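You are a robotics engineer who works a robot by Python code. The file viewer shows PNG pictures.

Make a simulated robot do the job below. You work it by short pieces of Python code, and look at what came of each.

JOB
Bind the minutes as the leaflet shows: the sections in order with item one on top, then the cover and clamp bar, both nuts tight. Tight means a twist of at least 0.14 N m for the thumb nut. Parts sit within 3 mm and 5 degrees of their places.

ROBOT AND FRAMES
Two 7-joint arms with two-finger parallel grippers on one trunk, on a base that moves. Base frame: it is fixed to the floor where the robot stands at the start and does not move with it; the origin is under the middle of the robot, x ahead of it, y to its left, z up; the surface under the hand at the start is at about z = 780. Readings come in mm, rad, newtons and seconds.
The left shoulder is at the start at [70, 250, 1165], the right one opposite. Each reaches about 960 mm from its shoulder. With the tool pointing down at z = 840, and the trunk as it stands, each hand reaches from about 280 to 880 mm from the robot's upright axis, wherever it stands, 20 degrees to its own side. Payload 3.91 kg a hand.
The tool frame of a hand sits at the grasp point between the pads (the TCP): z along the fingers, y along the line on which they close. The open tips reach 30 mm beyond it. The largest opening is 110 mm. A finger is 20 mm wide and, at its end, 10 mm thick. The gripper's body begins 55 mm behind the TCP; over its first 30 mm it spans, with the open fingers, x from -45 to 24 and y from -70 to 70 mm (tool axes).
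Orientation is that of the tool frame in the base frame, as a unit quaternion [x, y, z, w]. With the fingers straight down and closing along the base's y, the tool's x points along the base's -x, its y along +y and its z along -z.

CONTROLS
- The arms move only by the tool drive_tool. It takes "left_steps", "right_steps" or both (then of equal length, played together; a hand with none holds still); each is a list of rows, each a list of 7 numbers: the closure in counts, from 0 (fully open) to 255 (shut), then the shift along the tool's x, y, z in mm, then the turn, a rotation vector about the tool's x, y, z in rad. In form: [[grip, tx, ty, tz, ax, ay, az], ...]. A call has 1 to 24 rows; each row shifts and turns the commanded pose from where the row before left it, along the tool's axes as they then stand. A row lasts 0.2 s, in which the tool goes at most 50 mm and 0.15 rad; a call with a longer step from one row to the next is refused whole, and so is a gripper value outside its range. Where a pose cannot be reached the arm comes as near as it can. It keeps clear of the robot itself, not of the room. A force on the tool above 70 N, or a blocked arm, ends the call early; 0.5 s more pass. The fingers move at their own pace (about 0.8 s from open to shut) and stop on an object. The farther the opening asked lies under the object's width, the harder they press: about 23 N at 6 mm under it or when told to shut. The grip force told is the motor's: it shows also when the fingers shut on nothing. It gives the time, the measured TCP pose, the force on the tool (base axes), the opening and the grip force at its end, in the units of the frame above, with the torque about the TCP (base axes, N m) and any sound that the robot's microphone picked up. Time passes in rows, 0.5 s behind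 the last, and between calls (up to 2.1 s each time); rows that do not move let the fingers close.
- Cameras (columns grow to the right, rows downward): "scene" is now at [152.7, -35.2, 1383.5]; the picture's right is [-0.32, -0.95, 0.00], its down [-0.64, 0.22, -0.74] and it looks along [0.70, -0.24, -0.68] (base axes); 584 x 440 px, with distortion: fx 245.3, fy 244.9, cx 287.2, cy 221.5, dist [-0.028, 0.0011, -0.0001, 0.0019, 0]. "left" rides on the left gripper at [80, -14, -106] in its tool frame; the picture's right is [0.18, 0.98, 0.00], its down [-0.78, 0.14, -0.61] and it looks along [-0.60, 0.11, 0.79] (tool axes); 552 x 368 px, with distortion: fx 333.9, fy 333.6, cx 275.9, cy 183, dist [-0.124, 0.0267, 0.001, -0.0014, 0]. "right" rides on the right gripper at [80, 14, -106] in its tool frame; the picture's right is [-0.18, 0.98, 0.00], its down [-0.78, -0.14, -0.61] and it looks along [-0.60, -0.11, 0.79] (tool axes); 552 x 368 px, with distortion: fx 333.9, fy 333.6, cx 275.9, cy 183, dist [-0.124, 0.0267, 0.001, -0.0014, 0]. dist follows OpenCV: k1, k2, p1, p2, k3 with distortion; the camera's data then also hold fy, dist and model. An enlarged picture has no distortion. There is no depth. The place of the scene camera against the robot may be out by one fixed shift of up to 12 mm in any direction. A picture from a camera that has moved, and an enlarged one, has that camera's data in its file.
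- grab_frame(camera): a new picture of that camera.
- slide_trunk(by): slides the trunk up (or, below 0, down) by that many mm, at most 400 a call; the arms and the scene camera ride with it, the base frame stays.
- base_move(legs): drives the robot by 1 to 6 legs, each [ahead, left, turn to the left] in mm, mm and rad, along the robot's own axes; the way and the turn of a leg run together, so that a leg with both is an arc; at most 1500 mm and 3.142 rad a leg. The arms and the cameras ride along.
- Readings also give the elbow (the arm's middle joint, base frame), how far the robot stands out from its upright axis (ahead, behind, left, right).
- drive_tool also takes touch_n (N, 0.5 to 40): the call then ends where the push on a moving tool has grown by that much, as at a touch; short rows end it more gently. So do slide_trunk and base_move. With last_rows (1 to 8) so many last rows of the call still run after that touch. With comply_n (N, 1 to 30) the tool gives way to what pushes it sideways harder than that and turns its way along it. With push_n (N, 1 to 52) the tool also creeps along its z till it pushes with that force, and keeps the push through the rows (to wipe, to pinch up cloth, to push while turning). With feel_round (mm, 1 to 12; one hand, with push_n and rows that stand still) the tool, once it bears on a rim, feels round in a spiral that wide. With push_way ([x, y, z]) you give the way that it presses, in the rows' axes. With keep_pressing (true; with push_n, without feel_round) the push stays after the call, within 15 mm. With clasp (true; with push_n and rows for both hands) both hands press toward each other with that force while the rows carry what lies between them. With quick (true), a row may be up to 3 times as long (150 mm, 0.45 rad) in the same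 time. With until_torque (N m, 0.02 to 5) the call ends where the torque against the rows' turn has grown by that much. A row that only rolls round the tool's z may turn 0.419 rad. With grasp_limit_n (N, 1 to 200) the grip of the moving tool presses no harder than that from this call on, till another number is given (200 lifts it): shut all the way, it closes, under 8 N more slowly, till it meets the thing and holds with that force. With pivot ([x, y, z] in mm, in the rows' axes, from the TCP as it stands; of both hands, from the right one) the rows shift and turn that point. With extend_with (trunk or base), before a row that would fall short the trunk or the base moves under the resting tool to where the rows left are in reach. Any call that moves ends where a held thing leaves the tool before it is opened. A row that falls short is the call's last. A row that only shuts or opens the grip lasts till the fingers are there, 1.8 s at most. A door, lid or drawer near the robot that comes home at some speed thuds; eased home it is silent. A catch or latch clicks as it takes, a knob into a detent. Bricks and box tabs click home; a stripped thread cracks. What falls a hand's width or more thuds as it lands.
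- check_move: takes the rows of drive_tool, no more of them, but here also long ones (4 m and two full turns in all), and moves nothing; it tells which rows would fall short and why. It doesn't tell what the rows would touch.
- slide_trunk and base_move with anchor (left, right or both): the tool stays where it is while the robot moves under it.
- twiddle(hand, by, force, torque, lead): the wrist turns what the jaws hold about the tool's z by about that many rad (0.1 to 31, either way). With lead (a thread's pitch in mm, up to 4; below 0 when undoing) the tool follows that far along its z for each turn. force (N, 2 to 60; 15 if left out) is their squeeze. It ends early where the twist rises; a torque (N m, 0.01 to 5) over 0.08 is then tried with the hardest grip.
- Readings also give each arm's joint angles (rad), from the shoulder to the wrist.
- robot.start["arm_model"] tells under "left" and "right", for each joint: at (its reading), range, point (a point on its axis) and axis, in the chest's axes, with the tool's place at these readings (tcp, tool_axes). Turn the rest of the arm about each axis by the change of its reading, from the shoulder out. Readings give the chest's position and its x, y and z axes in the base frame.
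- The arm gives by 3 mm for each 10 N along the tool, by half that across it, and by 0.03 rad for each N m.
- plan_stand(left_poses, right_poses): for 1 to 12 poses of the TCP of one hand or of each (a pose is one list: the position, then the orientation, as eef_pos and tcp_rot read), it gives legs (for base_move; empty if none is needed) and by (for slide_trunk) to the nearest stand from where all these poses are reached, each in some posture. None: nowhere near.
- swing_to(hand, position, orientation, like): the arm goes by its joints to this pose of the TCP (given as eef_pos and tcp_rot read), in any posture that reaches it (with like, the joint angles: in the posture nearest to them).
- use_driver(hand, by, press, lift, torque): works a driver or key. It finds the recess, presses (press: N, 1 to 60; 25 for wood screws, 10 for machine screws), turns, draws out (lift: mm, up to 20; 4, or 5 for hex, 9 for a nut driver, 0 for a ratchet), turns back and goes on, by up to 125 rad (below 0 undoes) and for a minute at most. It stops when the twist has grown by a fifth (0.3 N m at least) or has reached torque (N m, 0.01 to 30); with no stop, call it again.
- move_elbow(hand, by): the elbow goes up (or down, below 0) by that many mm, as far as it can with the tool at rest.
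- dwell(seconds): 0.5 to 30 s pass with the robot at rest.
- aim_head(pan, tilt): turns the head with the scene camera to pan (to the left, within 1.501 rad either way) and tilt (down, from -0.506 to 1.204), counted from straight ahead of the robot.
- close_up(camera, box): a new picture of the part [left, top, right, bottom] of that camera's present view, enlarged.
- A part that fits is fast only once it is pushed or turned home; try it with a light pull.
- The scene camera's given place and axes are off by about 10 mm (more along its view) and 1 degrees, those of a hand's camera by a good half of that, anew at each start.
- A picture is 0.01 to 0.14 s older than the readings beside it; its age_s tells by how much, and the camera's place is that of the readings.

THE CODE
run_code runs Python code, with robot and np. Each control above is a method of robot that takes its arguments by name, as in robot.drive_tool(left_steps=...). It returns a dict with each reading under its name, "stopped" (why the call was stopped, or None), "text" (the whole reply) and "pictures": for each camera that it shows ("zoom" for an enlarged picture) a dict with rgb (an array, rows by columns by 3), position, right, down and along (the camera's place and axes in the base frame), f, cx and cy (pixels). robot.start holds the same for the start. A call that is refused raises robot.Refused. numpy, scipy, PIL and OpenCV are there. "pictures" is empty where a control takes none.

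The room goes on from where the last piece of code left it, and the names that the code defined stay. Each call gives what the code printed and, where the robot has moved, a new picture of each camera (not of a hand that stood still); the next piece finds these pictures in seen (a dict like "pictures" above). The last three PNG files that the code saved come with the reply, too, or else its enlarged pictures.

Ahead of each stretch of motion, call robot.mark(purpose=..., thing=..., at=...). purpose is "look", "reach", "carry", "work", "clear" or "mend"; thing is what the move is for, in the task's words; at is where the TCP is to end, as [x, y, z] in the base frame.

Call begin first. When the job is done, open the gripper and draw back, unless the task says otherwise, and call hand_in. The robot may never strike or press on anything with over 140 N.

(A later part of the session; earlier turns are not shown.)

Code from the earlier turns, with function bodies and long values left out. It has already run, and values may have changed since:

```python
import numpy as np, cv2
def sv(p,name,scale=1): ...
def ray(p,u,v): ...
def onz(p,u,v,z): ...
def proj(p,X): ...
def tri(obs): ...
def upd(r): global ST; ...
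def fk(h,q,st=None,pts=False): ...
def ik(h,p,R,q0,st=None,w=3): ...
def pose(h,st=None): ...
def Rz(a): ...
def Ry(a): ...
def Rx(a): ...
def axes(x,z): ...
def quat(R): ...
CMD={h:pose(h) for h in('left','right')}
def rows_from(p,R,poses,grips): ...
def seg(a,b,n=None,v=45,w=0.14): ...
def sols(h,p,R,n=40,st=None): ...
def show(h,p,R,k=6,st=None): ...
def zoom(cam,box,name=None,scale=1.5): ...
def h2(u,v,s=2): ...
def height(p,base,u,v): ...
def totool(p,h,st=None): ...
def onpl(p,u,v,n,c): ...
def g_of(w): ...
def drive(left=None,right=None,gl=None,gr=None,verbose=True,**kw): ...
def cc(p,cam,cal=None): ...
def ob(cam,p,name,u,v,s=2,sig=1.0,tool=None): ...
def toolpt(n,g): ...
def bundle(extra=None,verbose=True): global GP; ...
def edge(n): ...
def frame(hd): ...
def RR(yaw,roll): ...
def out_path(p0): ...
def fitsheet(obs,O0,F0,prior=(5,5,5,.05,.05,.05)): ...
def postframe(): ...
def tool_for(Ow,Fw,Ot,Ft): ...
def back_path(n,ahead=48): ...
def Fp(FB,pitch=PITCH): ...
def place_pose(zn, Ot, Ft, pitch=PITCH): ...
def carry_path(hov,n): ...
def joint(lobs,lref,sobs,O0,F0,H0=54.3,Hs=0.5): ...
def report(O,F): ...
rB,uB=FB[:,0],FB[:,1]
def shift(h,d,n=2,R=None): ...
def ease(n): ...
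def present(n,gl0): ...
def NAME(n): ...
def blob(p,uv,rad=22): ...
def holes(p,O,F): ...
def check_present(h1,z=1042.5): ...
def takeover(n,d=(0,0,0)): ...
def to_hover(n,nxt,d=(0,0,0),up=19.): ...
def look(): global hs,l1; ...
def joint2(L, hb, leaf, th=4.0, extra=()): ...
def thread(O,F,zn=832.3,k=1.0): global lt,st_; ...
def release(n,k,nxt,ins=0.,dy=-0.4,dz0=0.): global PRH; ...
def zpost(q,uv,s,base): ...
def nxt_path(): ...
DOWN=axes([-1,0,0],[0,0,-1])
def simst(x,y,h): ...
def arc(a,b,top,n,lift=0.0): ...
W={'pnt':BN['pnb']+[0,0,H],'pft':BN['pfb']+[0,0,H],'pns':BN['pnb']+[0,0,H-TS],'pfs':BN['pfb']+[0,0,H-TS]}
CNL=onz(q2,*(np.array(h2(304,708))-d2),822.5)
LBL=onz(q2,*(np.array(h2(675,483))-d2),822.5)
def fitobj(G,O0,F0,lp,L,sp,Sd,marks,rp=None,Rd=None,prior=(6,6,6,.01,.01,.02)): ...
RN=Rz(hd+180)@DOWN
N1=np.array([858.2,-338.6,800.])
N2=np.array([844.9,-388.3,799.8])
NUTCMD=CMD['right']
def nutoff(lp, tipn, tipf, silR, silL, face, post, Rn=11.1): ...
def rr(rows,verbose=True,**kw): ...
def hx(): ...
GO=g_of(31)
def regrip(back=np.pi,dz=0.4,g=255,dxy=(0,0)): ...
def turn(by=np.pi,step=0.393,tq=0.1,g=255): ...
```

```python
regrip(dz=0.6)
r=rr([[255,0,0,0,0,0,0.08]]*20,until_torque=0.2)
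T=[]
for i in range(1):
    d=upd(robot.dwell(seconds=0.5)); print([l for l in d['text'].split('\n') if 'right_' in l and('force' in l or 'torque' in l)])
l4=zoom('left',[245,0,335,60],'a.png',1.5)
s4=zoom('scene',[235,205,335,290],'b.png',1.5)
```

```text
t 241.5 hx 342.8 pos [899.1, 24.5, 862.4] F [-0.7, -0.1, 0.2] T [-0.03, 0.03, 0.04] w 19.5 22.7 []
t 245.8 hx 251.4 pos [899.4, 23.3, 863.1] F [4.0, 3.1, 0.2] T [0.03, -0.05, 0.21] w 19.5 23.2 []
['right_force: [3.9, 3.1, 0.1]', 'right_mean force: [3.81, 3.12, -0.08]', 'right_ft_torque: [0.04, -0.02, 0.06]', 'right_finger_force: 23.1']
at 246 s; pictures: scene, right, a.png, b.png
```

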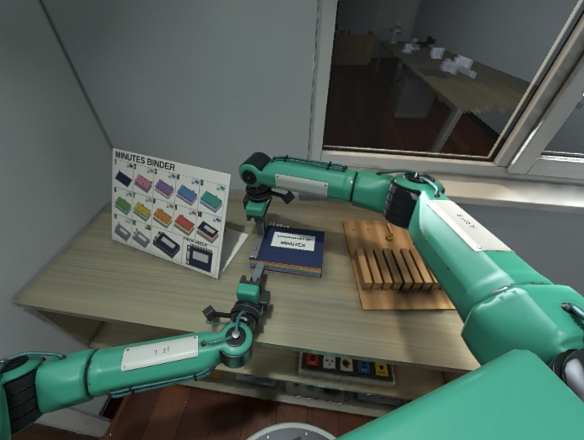

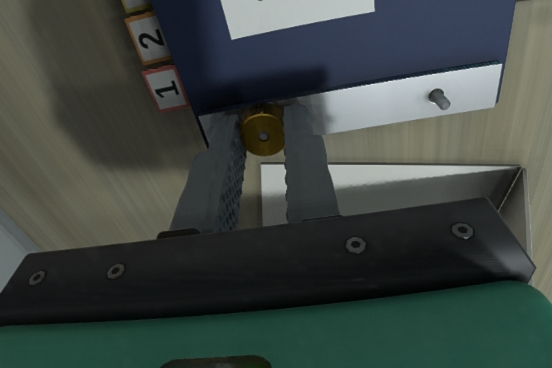

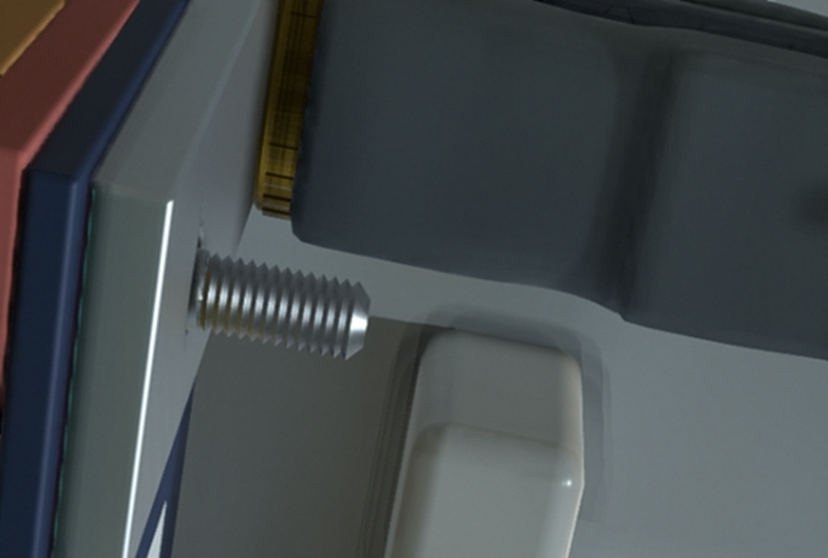

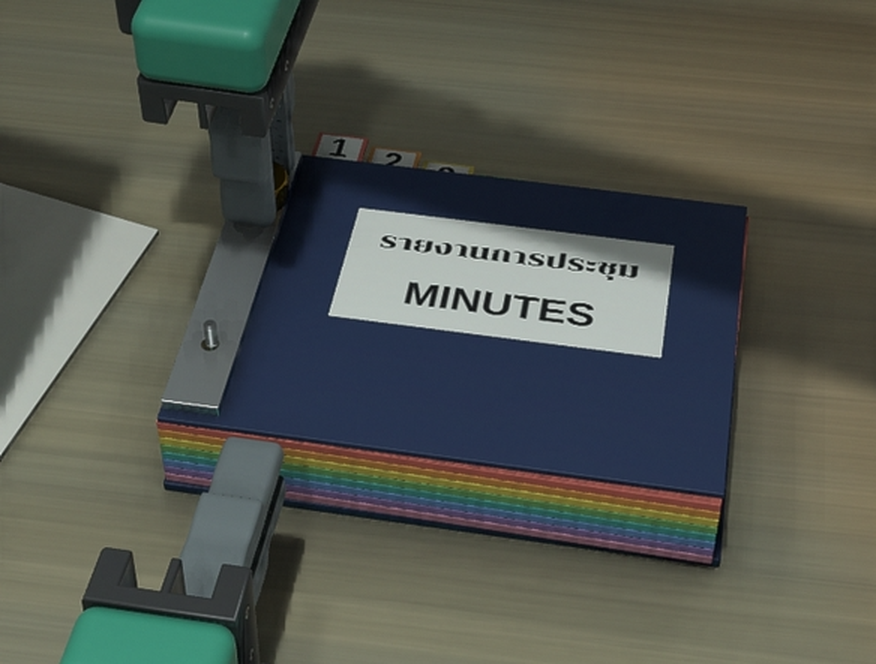

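```python
r=rr([[255,-0.5*0,0,0,0,0,0.06]]*8,until_torque=0.17)
print(r['stopped'])
```

```text
t 249.0 hx 223.9 pos [899.6, 23.1, 863.0] F [2.8, -0.6, -0.9] T [-0.01, 0.02, 0.18] w 19.5 23.4 []
None
at 249 s; pictures: scene, right
```

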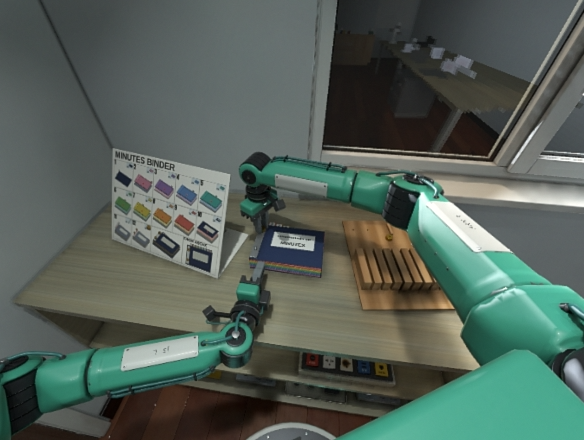

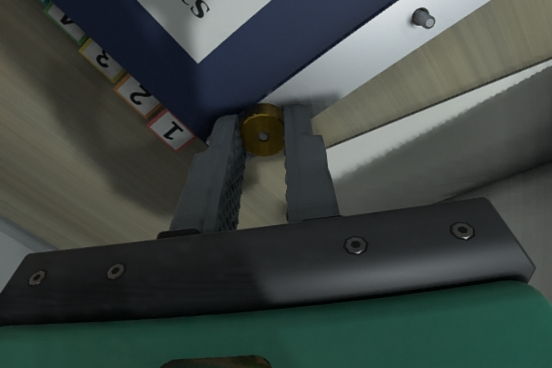

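```python
FARCMD=np.array([899.1,23.6,863.0])
robot.mark(purpose='clear',thing='first thumb nut',at=[899,23,893])
rr([[g_of(35),0,0,0,0,0,0]])
t2=NUTCMD[0]+(N2-N1)*[1,1,0]+0.5*uB
robot.mark(purpose='reach',thing='second thumb nut',at=t2.tolist())
P=arc(CMD['right'],(t2+[0,0,28],RN),890,21)
print(max(np.linalg.norm(w[4:]) for w in rows_from(*CMD['right'],P,[0]*24)))
a=CMD['right']; S=seg(a,(t2,RN),n=1000); n=17; P=[(a[0]+[0,0,10],a[1])]
for i,s in enumerate(ease(n)):
    t=(i+1)/n; p=a[0]+(t2-a[0])*s
    p[2]=892-(892-a[0][2]-18)*max(0,1-t/0.2)**2-(892-t2[2]-28)*max(0,(t-0.55)/0.45)**2
    P.append((p,S[int(round(t*1000))-1][1]))
P+=[(t2+[0,0,12],RN),(t2,RN)]
print([p.round() for p,R in P])
c=robot.check_move(right_steps=rows_from(*CMD['right'],P,[g_of(35)]*24))['text']; print(c)
```

```text
t 249.7 hx 223.5 pos [898.9, 23.3, 862.7] F [-0.6, -0.7, 0.1] T [-0.01, -0.04, 0.0] w 34.6 0.0 ['right_mean force: [1.09, 0.23, -0.06]']
0.14947819223177736
[array([899.,  23., 873.]), array([898.,  19., 886.]), array([897.,   7., 890.]), array([894., -11., 892.]), array([891., -35., 892.]), array([887., -63., 892.]), array([883., -95., 892.]), array([ 879., -130.,  892.]), array([ 874., -166.,  892.]), array([ 869., -202.,  892.]), array([ 864., -238.,  892.]), array([ 859., -273.,  890.]), array([ 855., -305.,  887.]), array([ 851., -333.,  882.]), array([ 848., -357.,  876.]), array([ 846., -376.,  869.]), array([ 844., -387.,  860.]), array([ 844., -392.,  849.]), array([ 844., -392.,  833.]), array([ 844., -392.,  821.])]
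every row is in reach
at 250 s; pictures: scene, right
```

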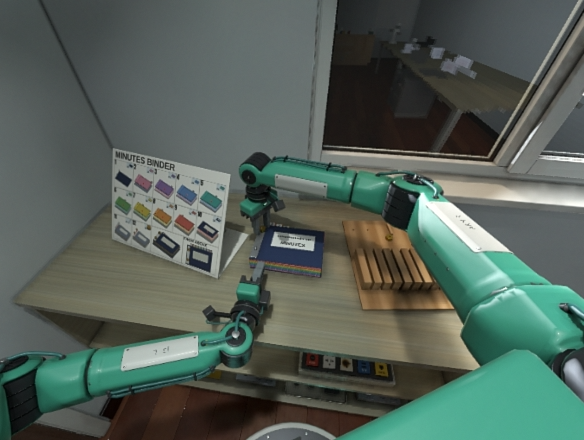

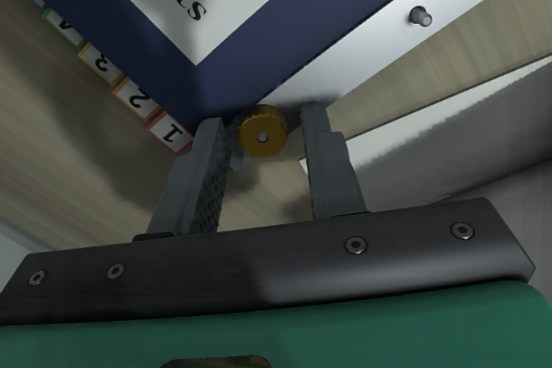

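```python
r=drive(right=P[:-2],gr=g_of(35))
n1=zoom('right',[190,40,350,170],'a.png',2)
n2=zoom('scene',[362,205,412,250],'b.png',2)
```

```text
right t 254.4 stop None pos [ 844.1 -389.3  849.3] err [ 0.44   2.201 -0.1  ] rot err [0.03 0.23 0.02] F [0.5, 0.0, 0.2] T [0.0, -0.02, 0.04] w 34.6 0.0 q [1.274, 1.257, -1.491, 1.567, 1.48, -1.368, -2.318]
  >> ["right joints allow a turn about the tool's z of: [5.236, -0.698]"]
at 254 s; pictures: scene, right, a.png, b.png
```

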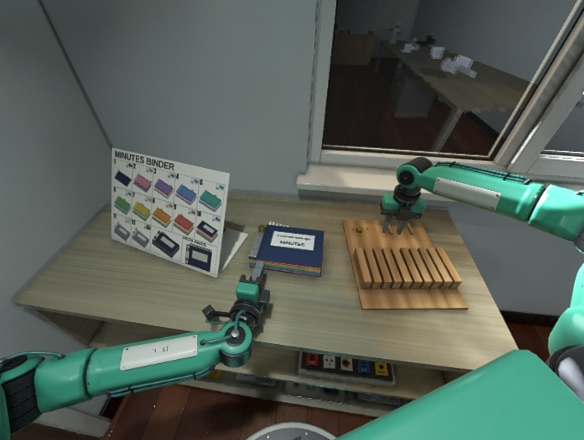

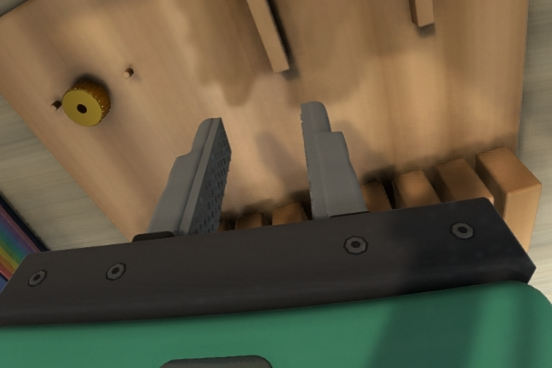

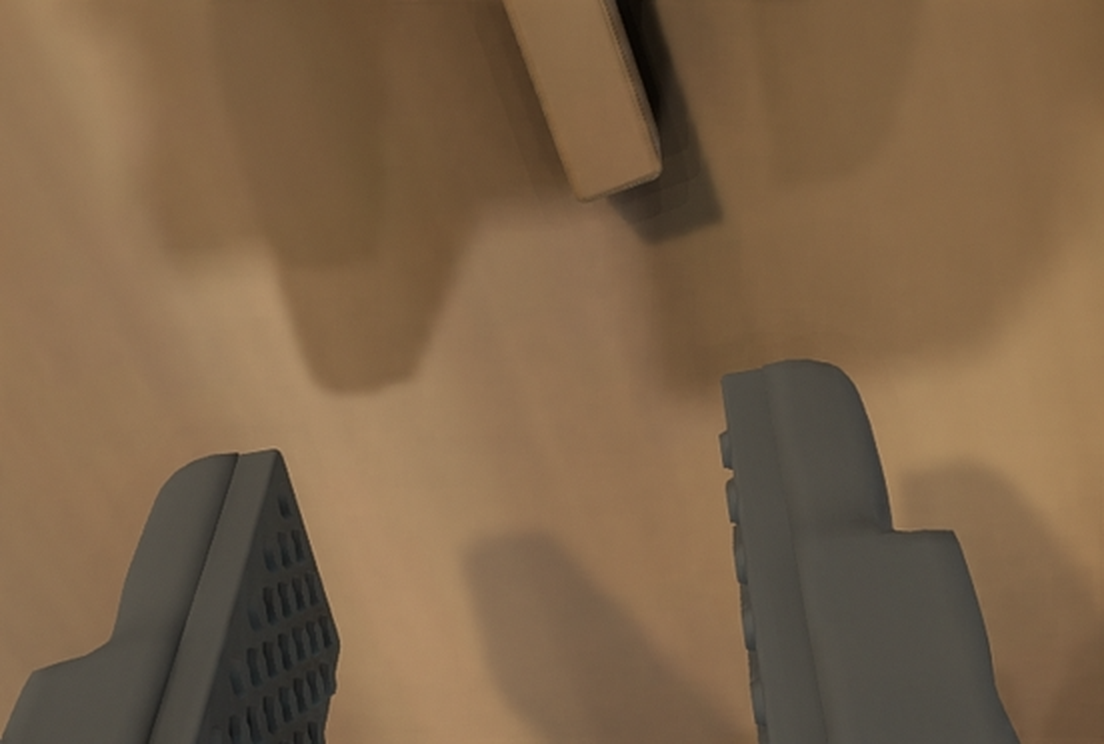

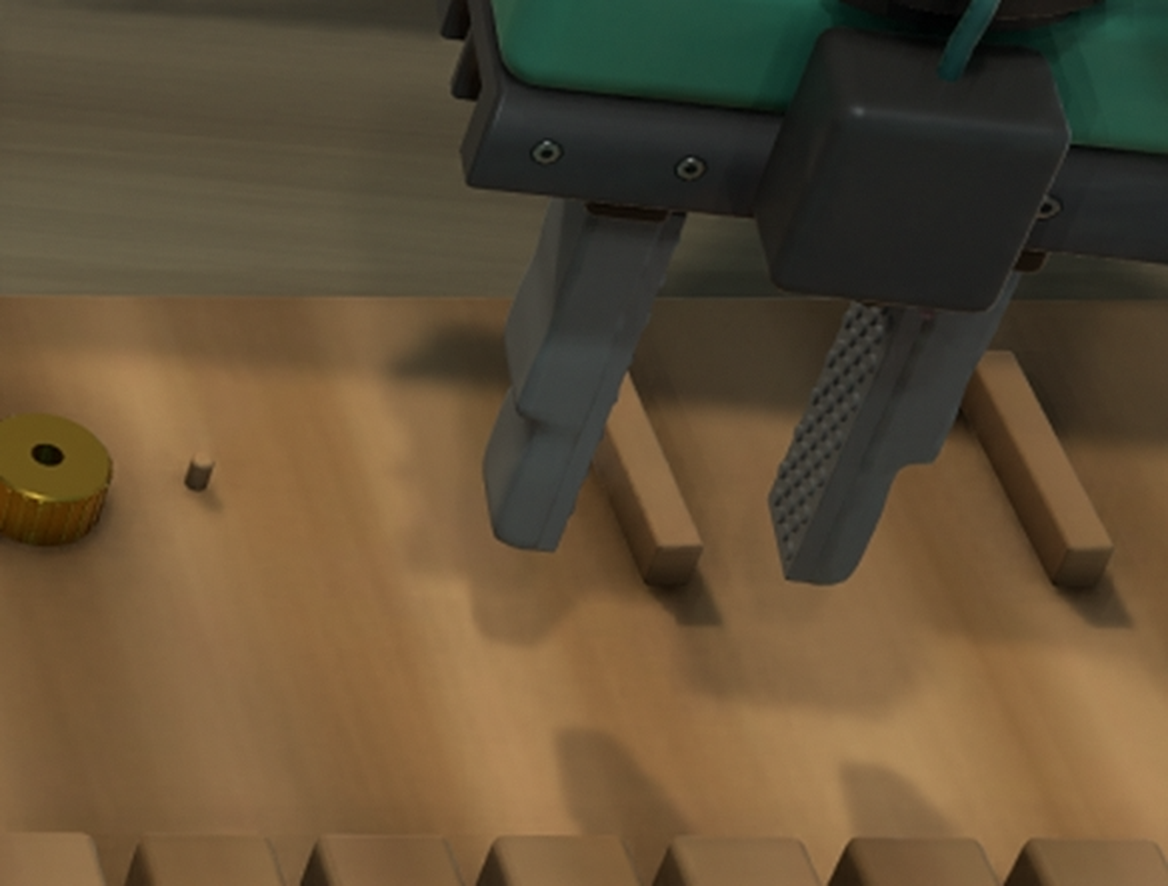

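```python
print(r['text'][-300:])
n1=zoom('right',[30,45,160,145],'a.png',2)
n2=zoom('scene',[340,208,390,248],'b.png',2)
s4=zoom('scene',[235,205,335,290],'c.png',1.5)
```

```text
36, -0.698]
trunk travel left (down, up): [-593.0, 347.0]
robot x, y, heading: [187.3, 16.2, 0.202]
stands out: [650.0, 290.0, 437.0, 693.0]
chest position: [193.5, 16.9, 1157.8]
chest axes: [[0.9797, 0.2004, -0.0034], [-0.2004, 0.9797, 0.0017], [0.0036, -0.0009, 1.0]]
head pan, tilt: [-0.33, 0.742]
at 254 s; pictures: a.png, b.png, c.png
```

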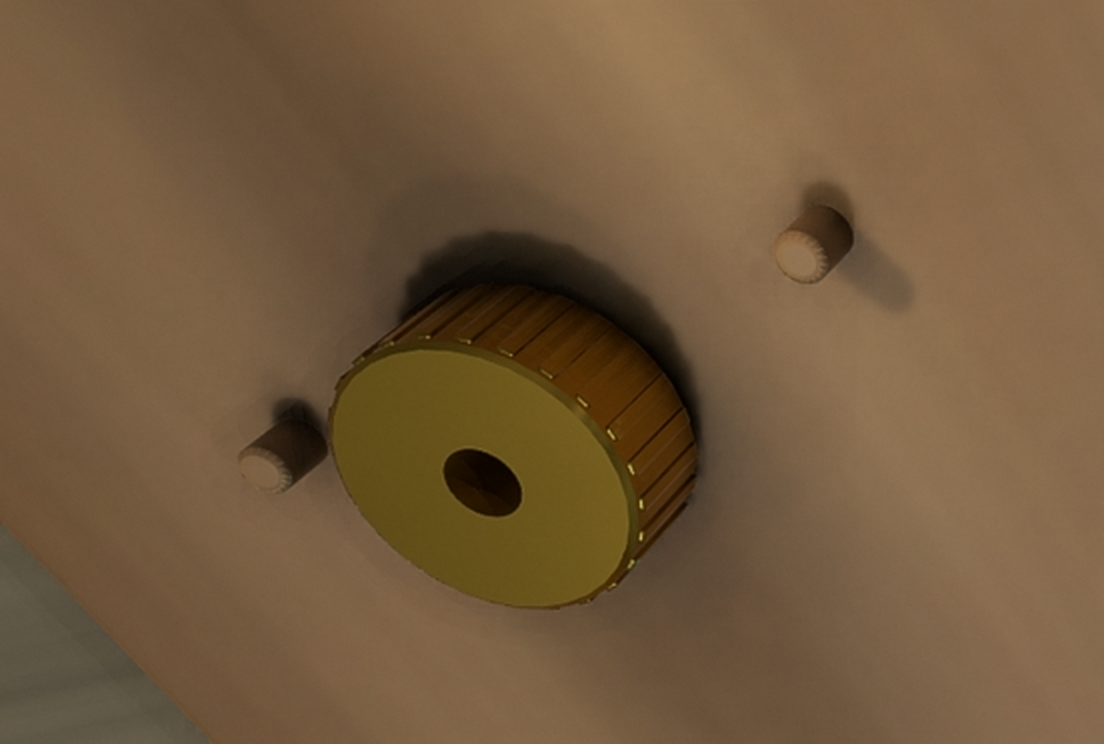

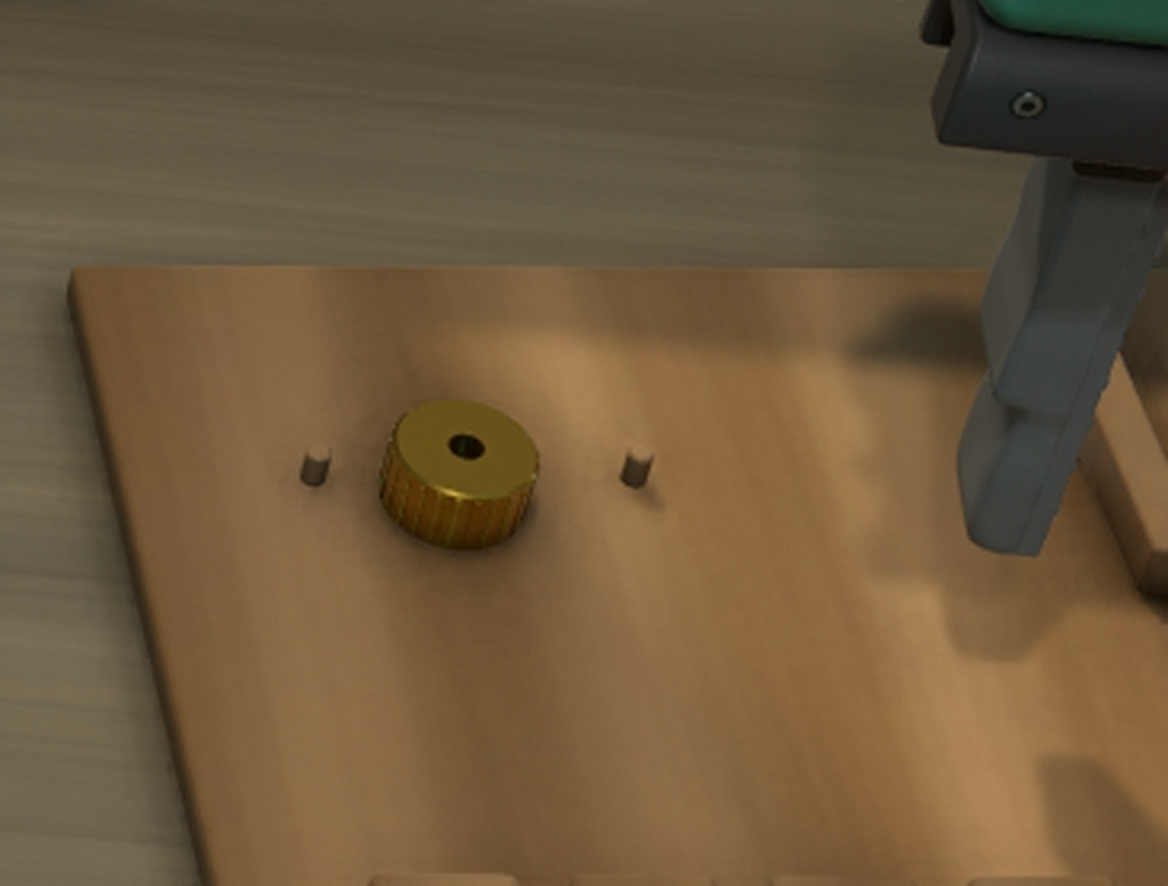

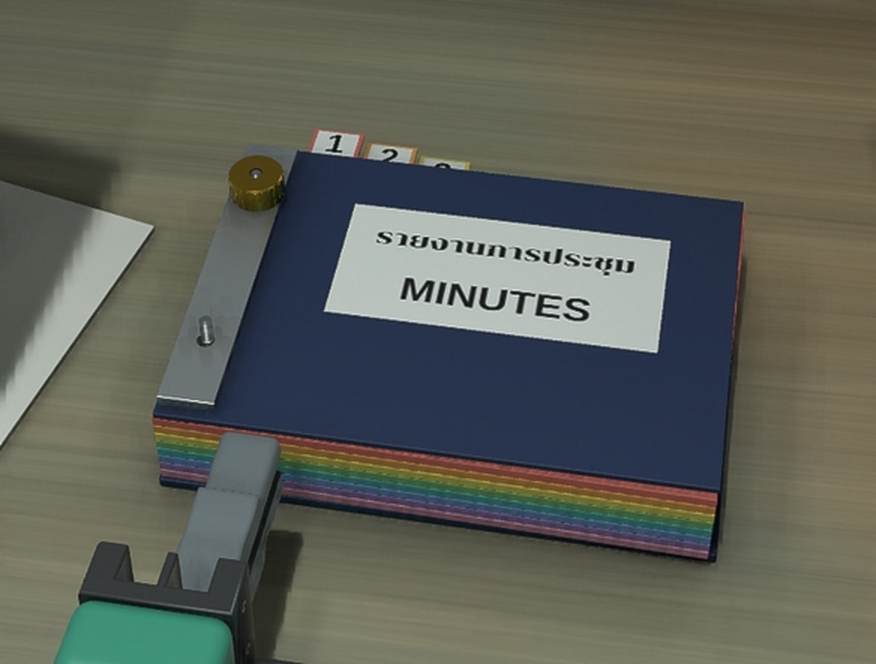

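```python
tr=totool(cc(n1,'right'),'right'); ts=totool(cc(n2,'scene'),'right')
nut=tri([(tr,*h2(482,482)),(ts,*h2(466,446))]);print('nut',nut)
pA=tri([(tr,*h2(262,468)),(ts,*h2(318,452))]);pB=tri([(tr,*h2(798,257)),(ts,*h2(640,454))]);print(pA,pB)
a=CMD['right']; nw=a[0]+a[1]@(nut[0]-[-0.8,-1.1,0]); print(nw)
Rq=Rz(85)@DOWN
t2=np.array([nw[0],nw[1],a[0][2]-2])
robot.mark(purpose='reach',thing='second thumb nut',at=[t2[0],t2[1],821])
S=seg(a,(t2,Rq),n=1000);n=10
P=[(a[0]+(t2-a[0])*s+[0,0,6*np.sin(np.pi*(i+1)/n)],S[int(round((i+1)/n*1000))-1][1]) for i,s in enumerate(ease(n))]
r=drive(right=P)
n1=zoom('right',[190,40,350,170],'a.png',2)
n2=zoom('scene',[340,200,390,245],'b.png',2)
```

```text
nut (array([ 18.087, -95.348,  47.971]), [0.68, 0.68])
(array([  19.903, -116.472,   54.496]), [0.61, 0.61]) (array([ 28.145, -67.265,  54.654]), [0.69, 0.69])
[ 890.029 -307.302  801.429]
right t 256.9 stop None pos [ 889.3 -307.7  847. ] err [-0.729 -0.398 -0.4  ] rot err [-0.15  0.17  0.06] F [0.0, 0.0, 0.3] T [-0.01, 0.01, -0.03] w 34.6 0.1 q [1.306, 1.054, -1.487, 1.471, 1.45, -1.414, -0.862]
  >> ["right joints allow a turn about the tool's z of: [3.84, -2.094]"]
at 257 s; pictures: scene, right, a.png, b.png
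```

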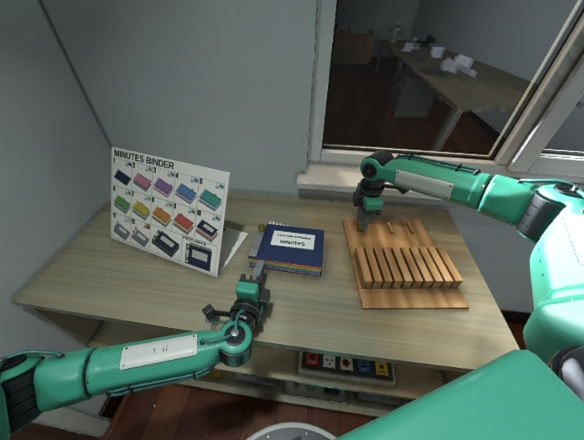

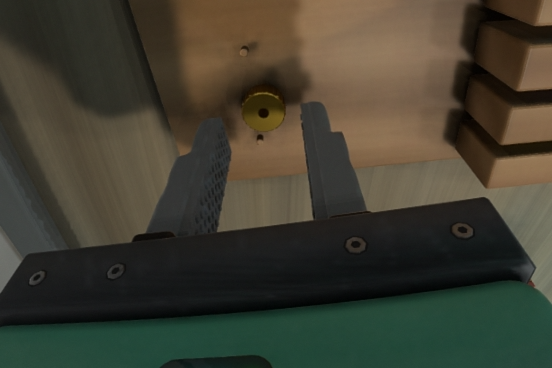

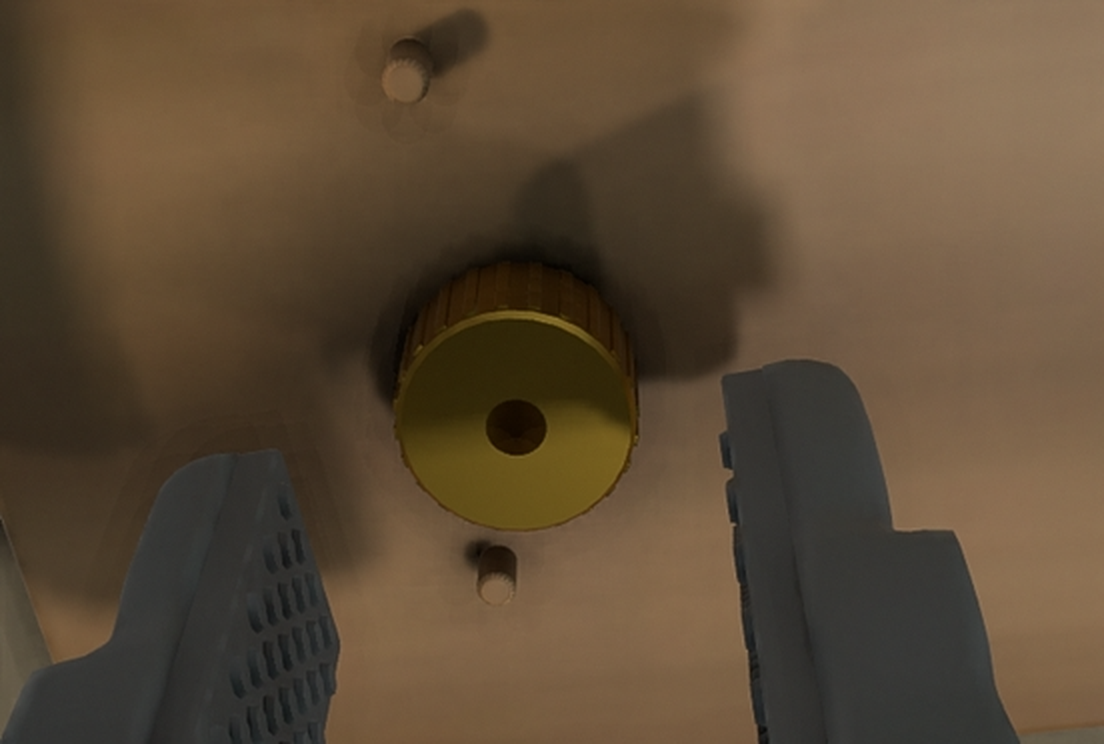

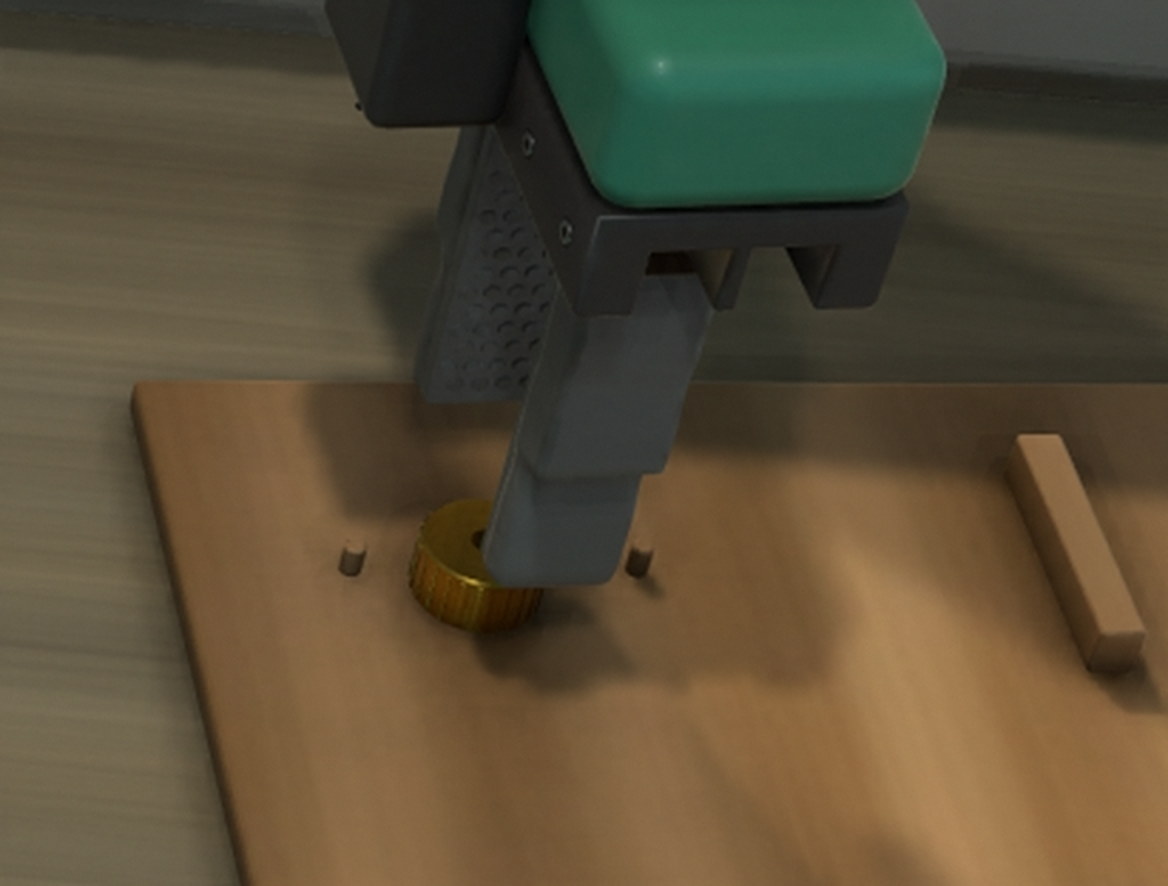

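```python
tr=totool(cc(n1,'right'),'right')
nn=onz(tr,*h2(516,428),45.4); print(nn, 'first nut was',onz(tr,*h2(569,444),45.3))
d=nn[:2]-[-1.1,-0.25]; print(d)
a=CMD['right']; t=a[0]+a[1]@[d[0],d[1],0]
drive(right=[(a[0]+(t-a[0])*0.8+[0,0,-9],Rq),(t+[0,0,-19],Rq),(t+[0,0,-24.4],Rq)])
r=drive(right=[CMD['right']],gr=255)
n1=zoom('right',[190,60,350,190],'a.png',2)
print(r['right_grip_width'])
```

```text
[-2.974 -2.721 45.4  ] first nut was [-5.341  1.734 45.3  ]
[-1.874 -2.471]
right t 257.7 stop None pos [ 893.  -304.5  822.9] err [ 0.346  1.151 -0.1  ] rot err [-0.15  0.17  0.22] F [0.3, -0.4, -0.7] T [-0.01, -0.02, 0.01] w 34.6 0.0 q [1.262, 1.03, -1.497, 1.435, 1.435, -1.361, -0.871]
  >> ["right joints allow a turn about the tool's z of: [3.84, -2.094]"]
right t 258.3 stop None pos [ 891.7 -305.3  822.5] err [-0.954  0.351 -0.5  ] rot err [-0.07  0.25  0.22] F [-0.5, 0.3, -0.7] T [0.01, -0.06, 0.0] w 19.6 23.1 q [1.26, 1.031, -1.497, 1.436, 1.436, -1.361, -0.873]
  >> ['left_mean force: [-0.36, 0.17, -0.33]', 'right_mean force: [0.05, -0.25, -0.05]', "right joints allow a turn about the tool's z of: [3.84, -2.094]"]
19.6
at 258 s; pictures: scene, right, a.png
```

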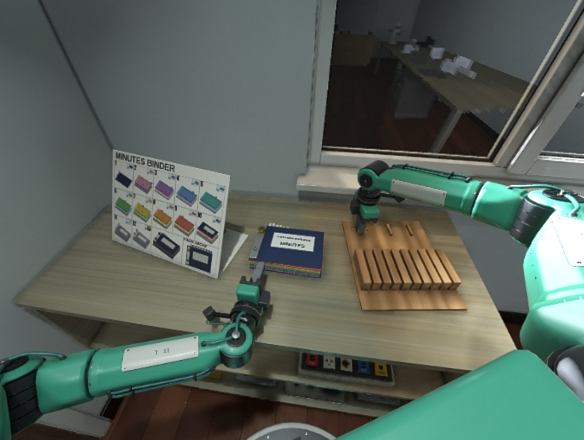

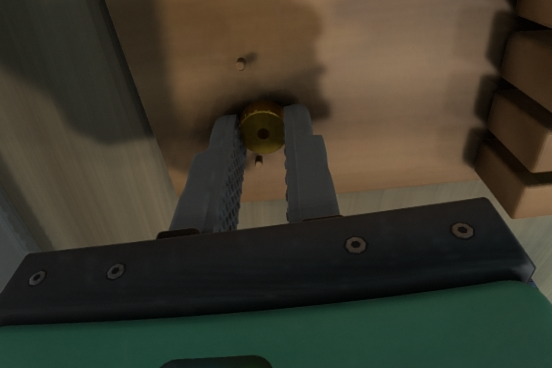

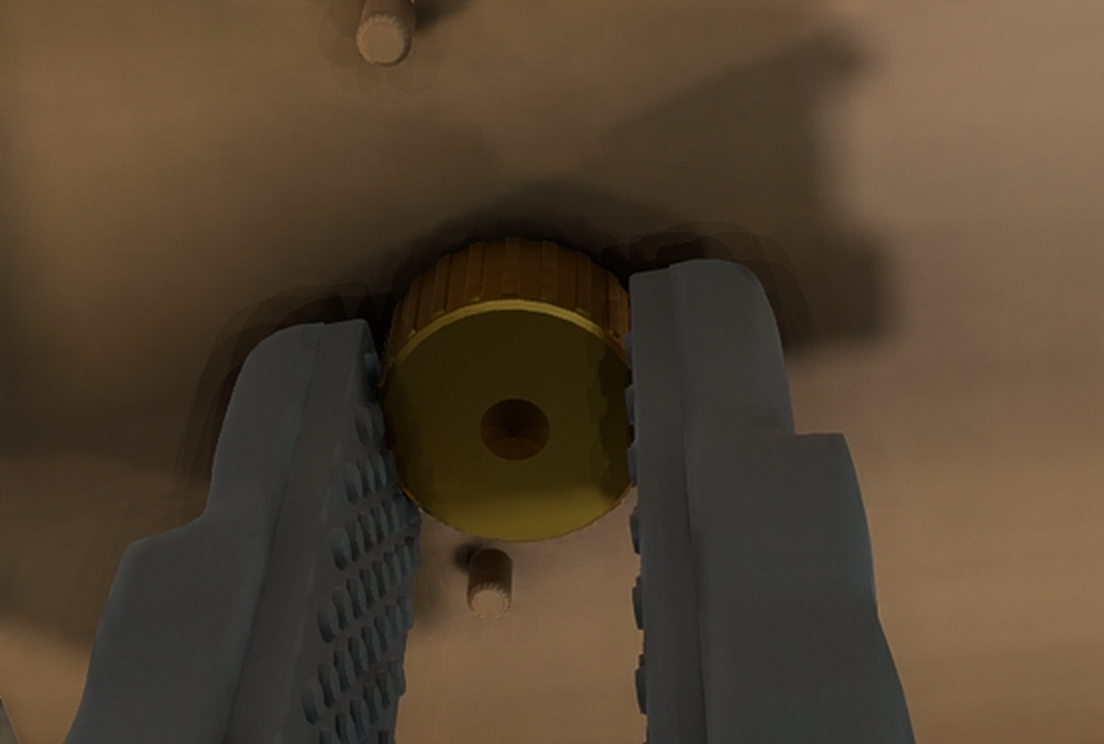

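```python
pn=np.array([898.45,23.72,0])-80.6*uB; pn[2]=877.
robot.mark(purpose='carry',thing='second thumb nut, onto the near post',at=(pn-[0,0,12]).tolist())
P=arc(CMD['right'],(pn,RN),890,15)
c=robot.check_move(right_steps=rows_from(*CMD['right'],P,[255]*24))['text']; assert 'every row' in c,c
r=drive(right=P,gr=255)
l4=zoom('left',[240,0,345,70],'a.png',2)
s4=zoom('scene',[235,215,285,265],'b.png',2)
```

```text
right t 262.8 stop None pos [822.4  47.7 878.1] err [ 0.815 -0.27   1.1  ] rot err [-0.02 -0.11  0.13] F [0.0, 0.1, -0.3] T [0.02, 0.01, 0.02] w 19.6 23.0 q [1.377, 0.469, -1.541, 1.541, 1.395, -1.506, -1.559]
  >> ["right joints allow a turn about the tool's z of: [4.712, -1.396]"]
at 263 s; pictures: scene, right, a.png, b.png
```

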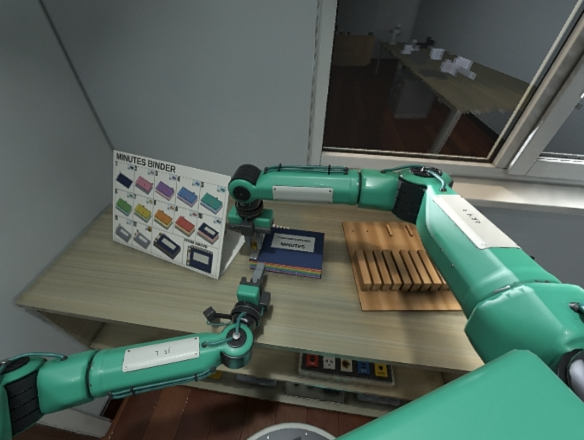

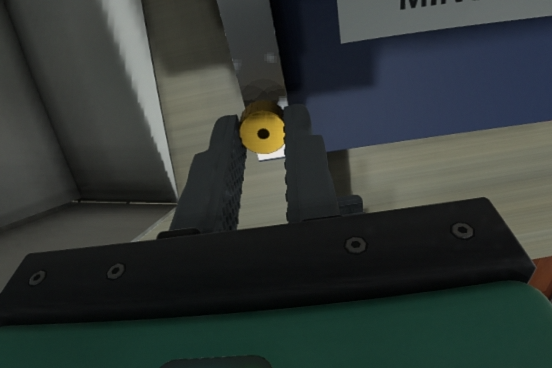

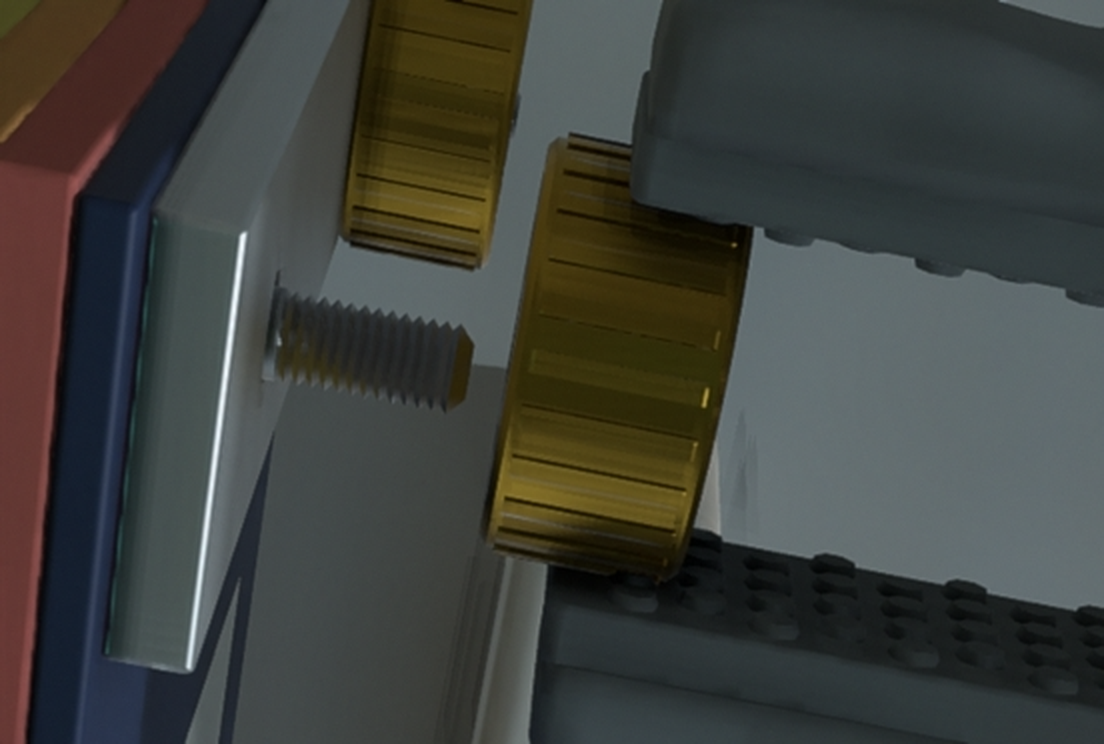

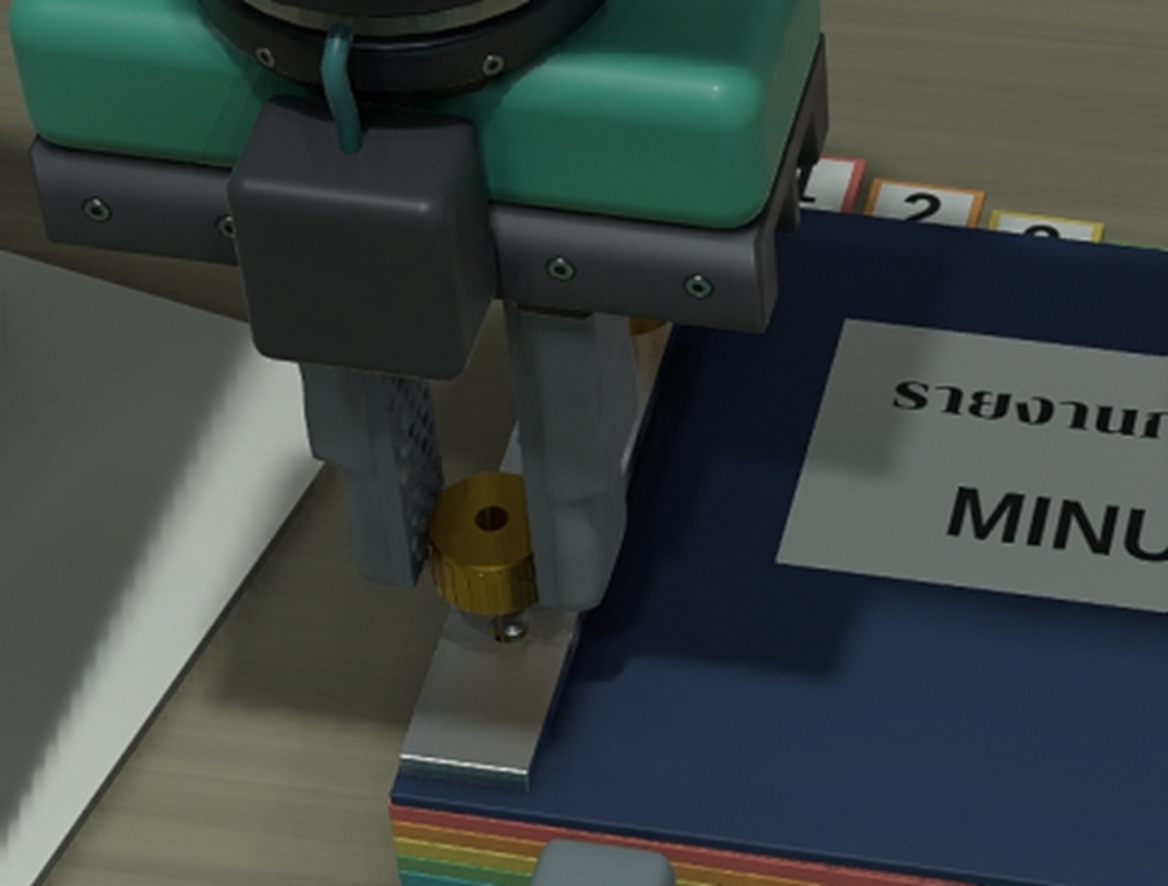

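```python
import inspect
print(W['pnt'], W['pft'], rB, uB, CMD['right'][0])
c=cc(s4,'scene')
print('CNL',CNL, proj(c,CNL), h2(390,798))
print('LBL',LBL, proj(c,LBL), h2(776,563))
```

```text
[825.721  49.069 838.957] [902.015  24.999 838.957] [-0.301 -0.954  0.   ] [ 0.954 -0.301  0.   ] [821.585  47.97  877.   ]
CNL [796.236  70.786 822.5  ] [192.662 393.32 ] (194.75, 398.75)
LBL [838.746   3.45  822.5  ] [385.364 276.442] (387.75, 281.25)
at 263 s; pictures: none, as the robot has not moved
```

```python
c=cc(s4,'scene')
dl=(np.array(h2(390,798))-proj(c,CNL)+np.array(h2(776,563))-proj(c,LBL))/2
print(dl)
X=onz(c,*(np.array(h2(491,518))-dl),853.0)
d=X-W['pnt']; print('nut top rel post (r,u)',d@rB,d@uB)
X=onz(c,*(np.array(h2(510,630))-dl),827.0)
d=X-W['pnt']; print('post foot rel post (r,u)',d@rB,d@uB)
ql=nutoff(l4,(468,372),(515,113),(490,550),(555,140),[(522,345)],'pnt')
sv(l4,'l4.png',2); sv(s4,'s4.png',2)
```

```text
[2.237 5.119]
nut top rel post (r,u) -1.9321886708608176 1.9800447900956837
post foot rel post (r,u) -0.5132541513205532 0.013227316377858223
lat dir (r,u) [ 0.974 -0.229] {'R': (np.float64(9.179473879529224), np.float64(3.0667953730370527)), 'L': (np.float64(-12.382680465225242), np.float64(2.546482228254604))} [array([-1.858,  2.772])]
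at 263 s; pictures: l4.png, s4.png
```

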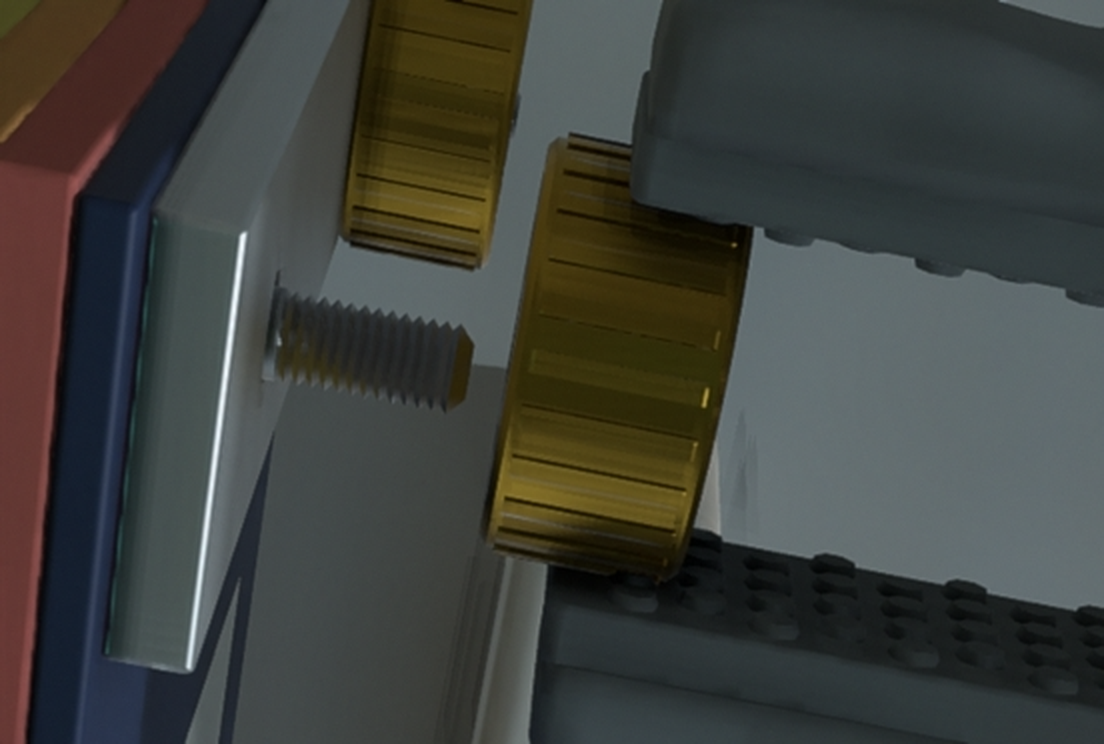

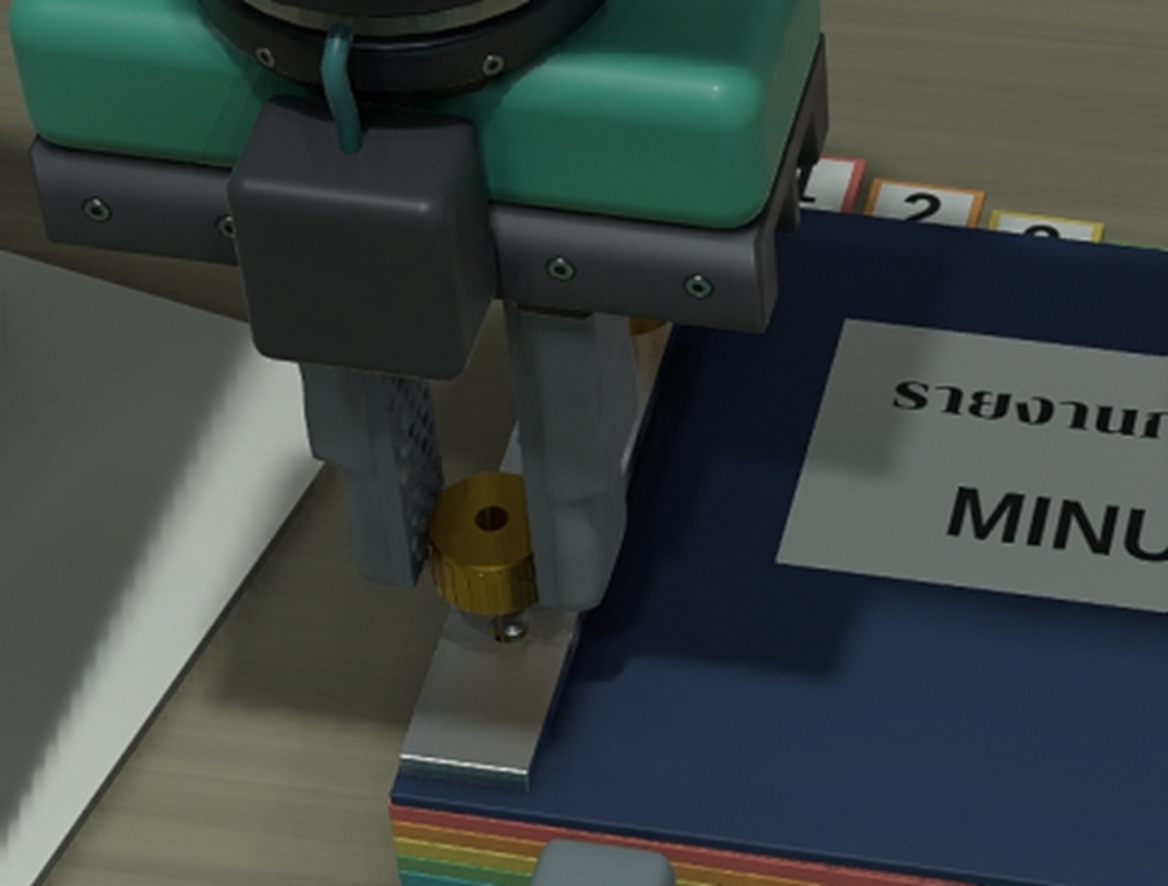

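```python
p0=CMD['right'][0]
p1=p0+1.3*rB-1.8*uB+[0,0,-1.3]
robot.mark(purpose='carry',thing='second thumb nut',at=[float(v) for v in p1+[0,0,-10]])
drive(right=[(p0+(p1-p0)*0.6,RN),(p1,RN)])
l5=zoom('left',[240,0,345,70],'l5.png',2); s5=zoom('scene',[235,215,285,265],'s5.png',2)
```

```text
right t 263.7 stop None pos [819.9  46.9 875.7] err [ 0.423 -0.372  0.   ] rot err [-0.02 -0.11  0.13] F [-0.5, -0.2, 0.3] T [0.01, -0.02, 0.04] w 19.6 22.8 q [1.374, 0.473, -1.543, 1.55, 1.391, -1.503, -1.553]
  >> ["right joints allow a turn about the tool's z of: [4.712, -1.396]"]
at 264 s; pictures: scene, l5.png, s5.png
```

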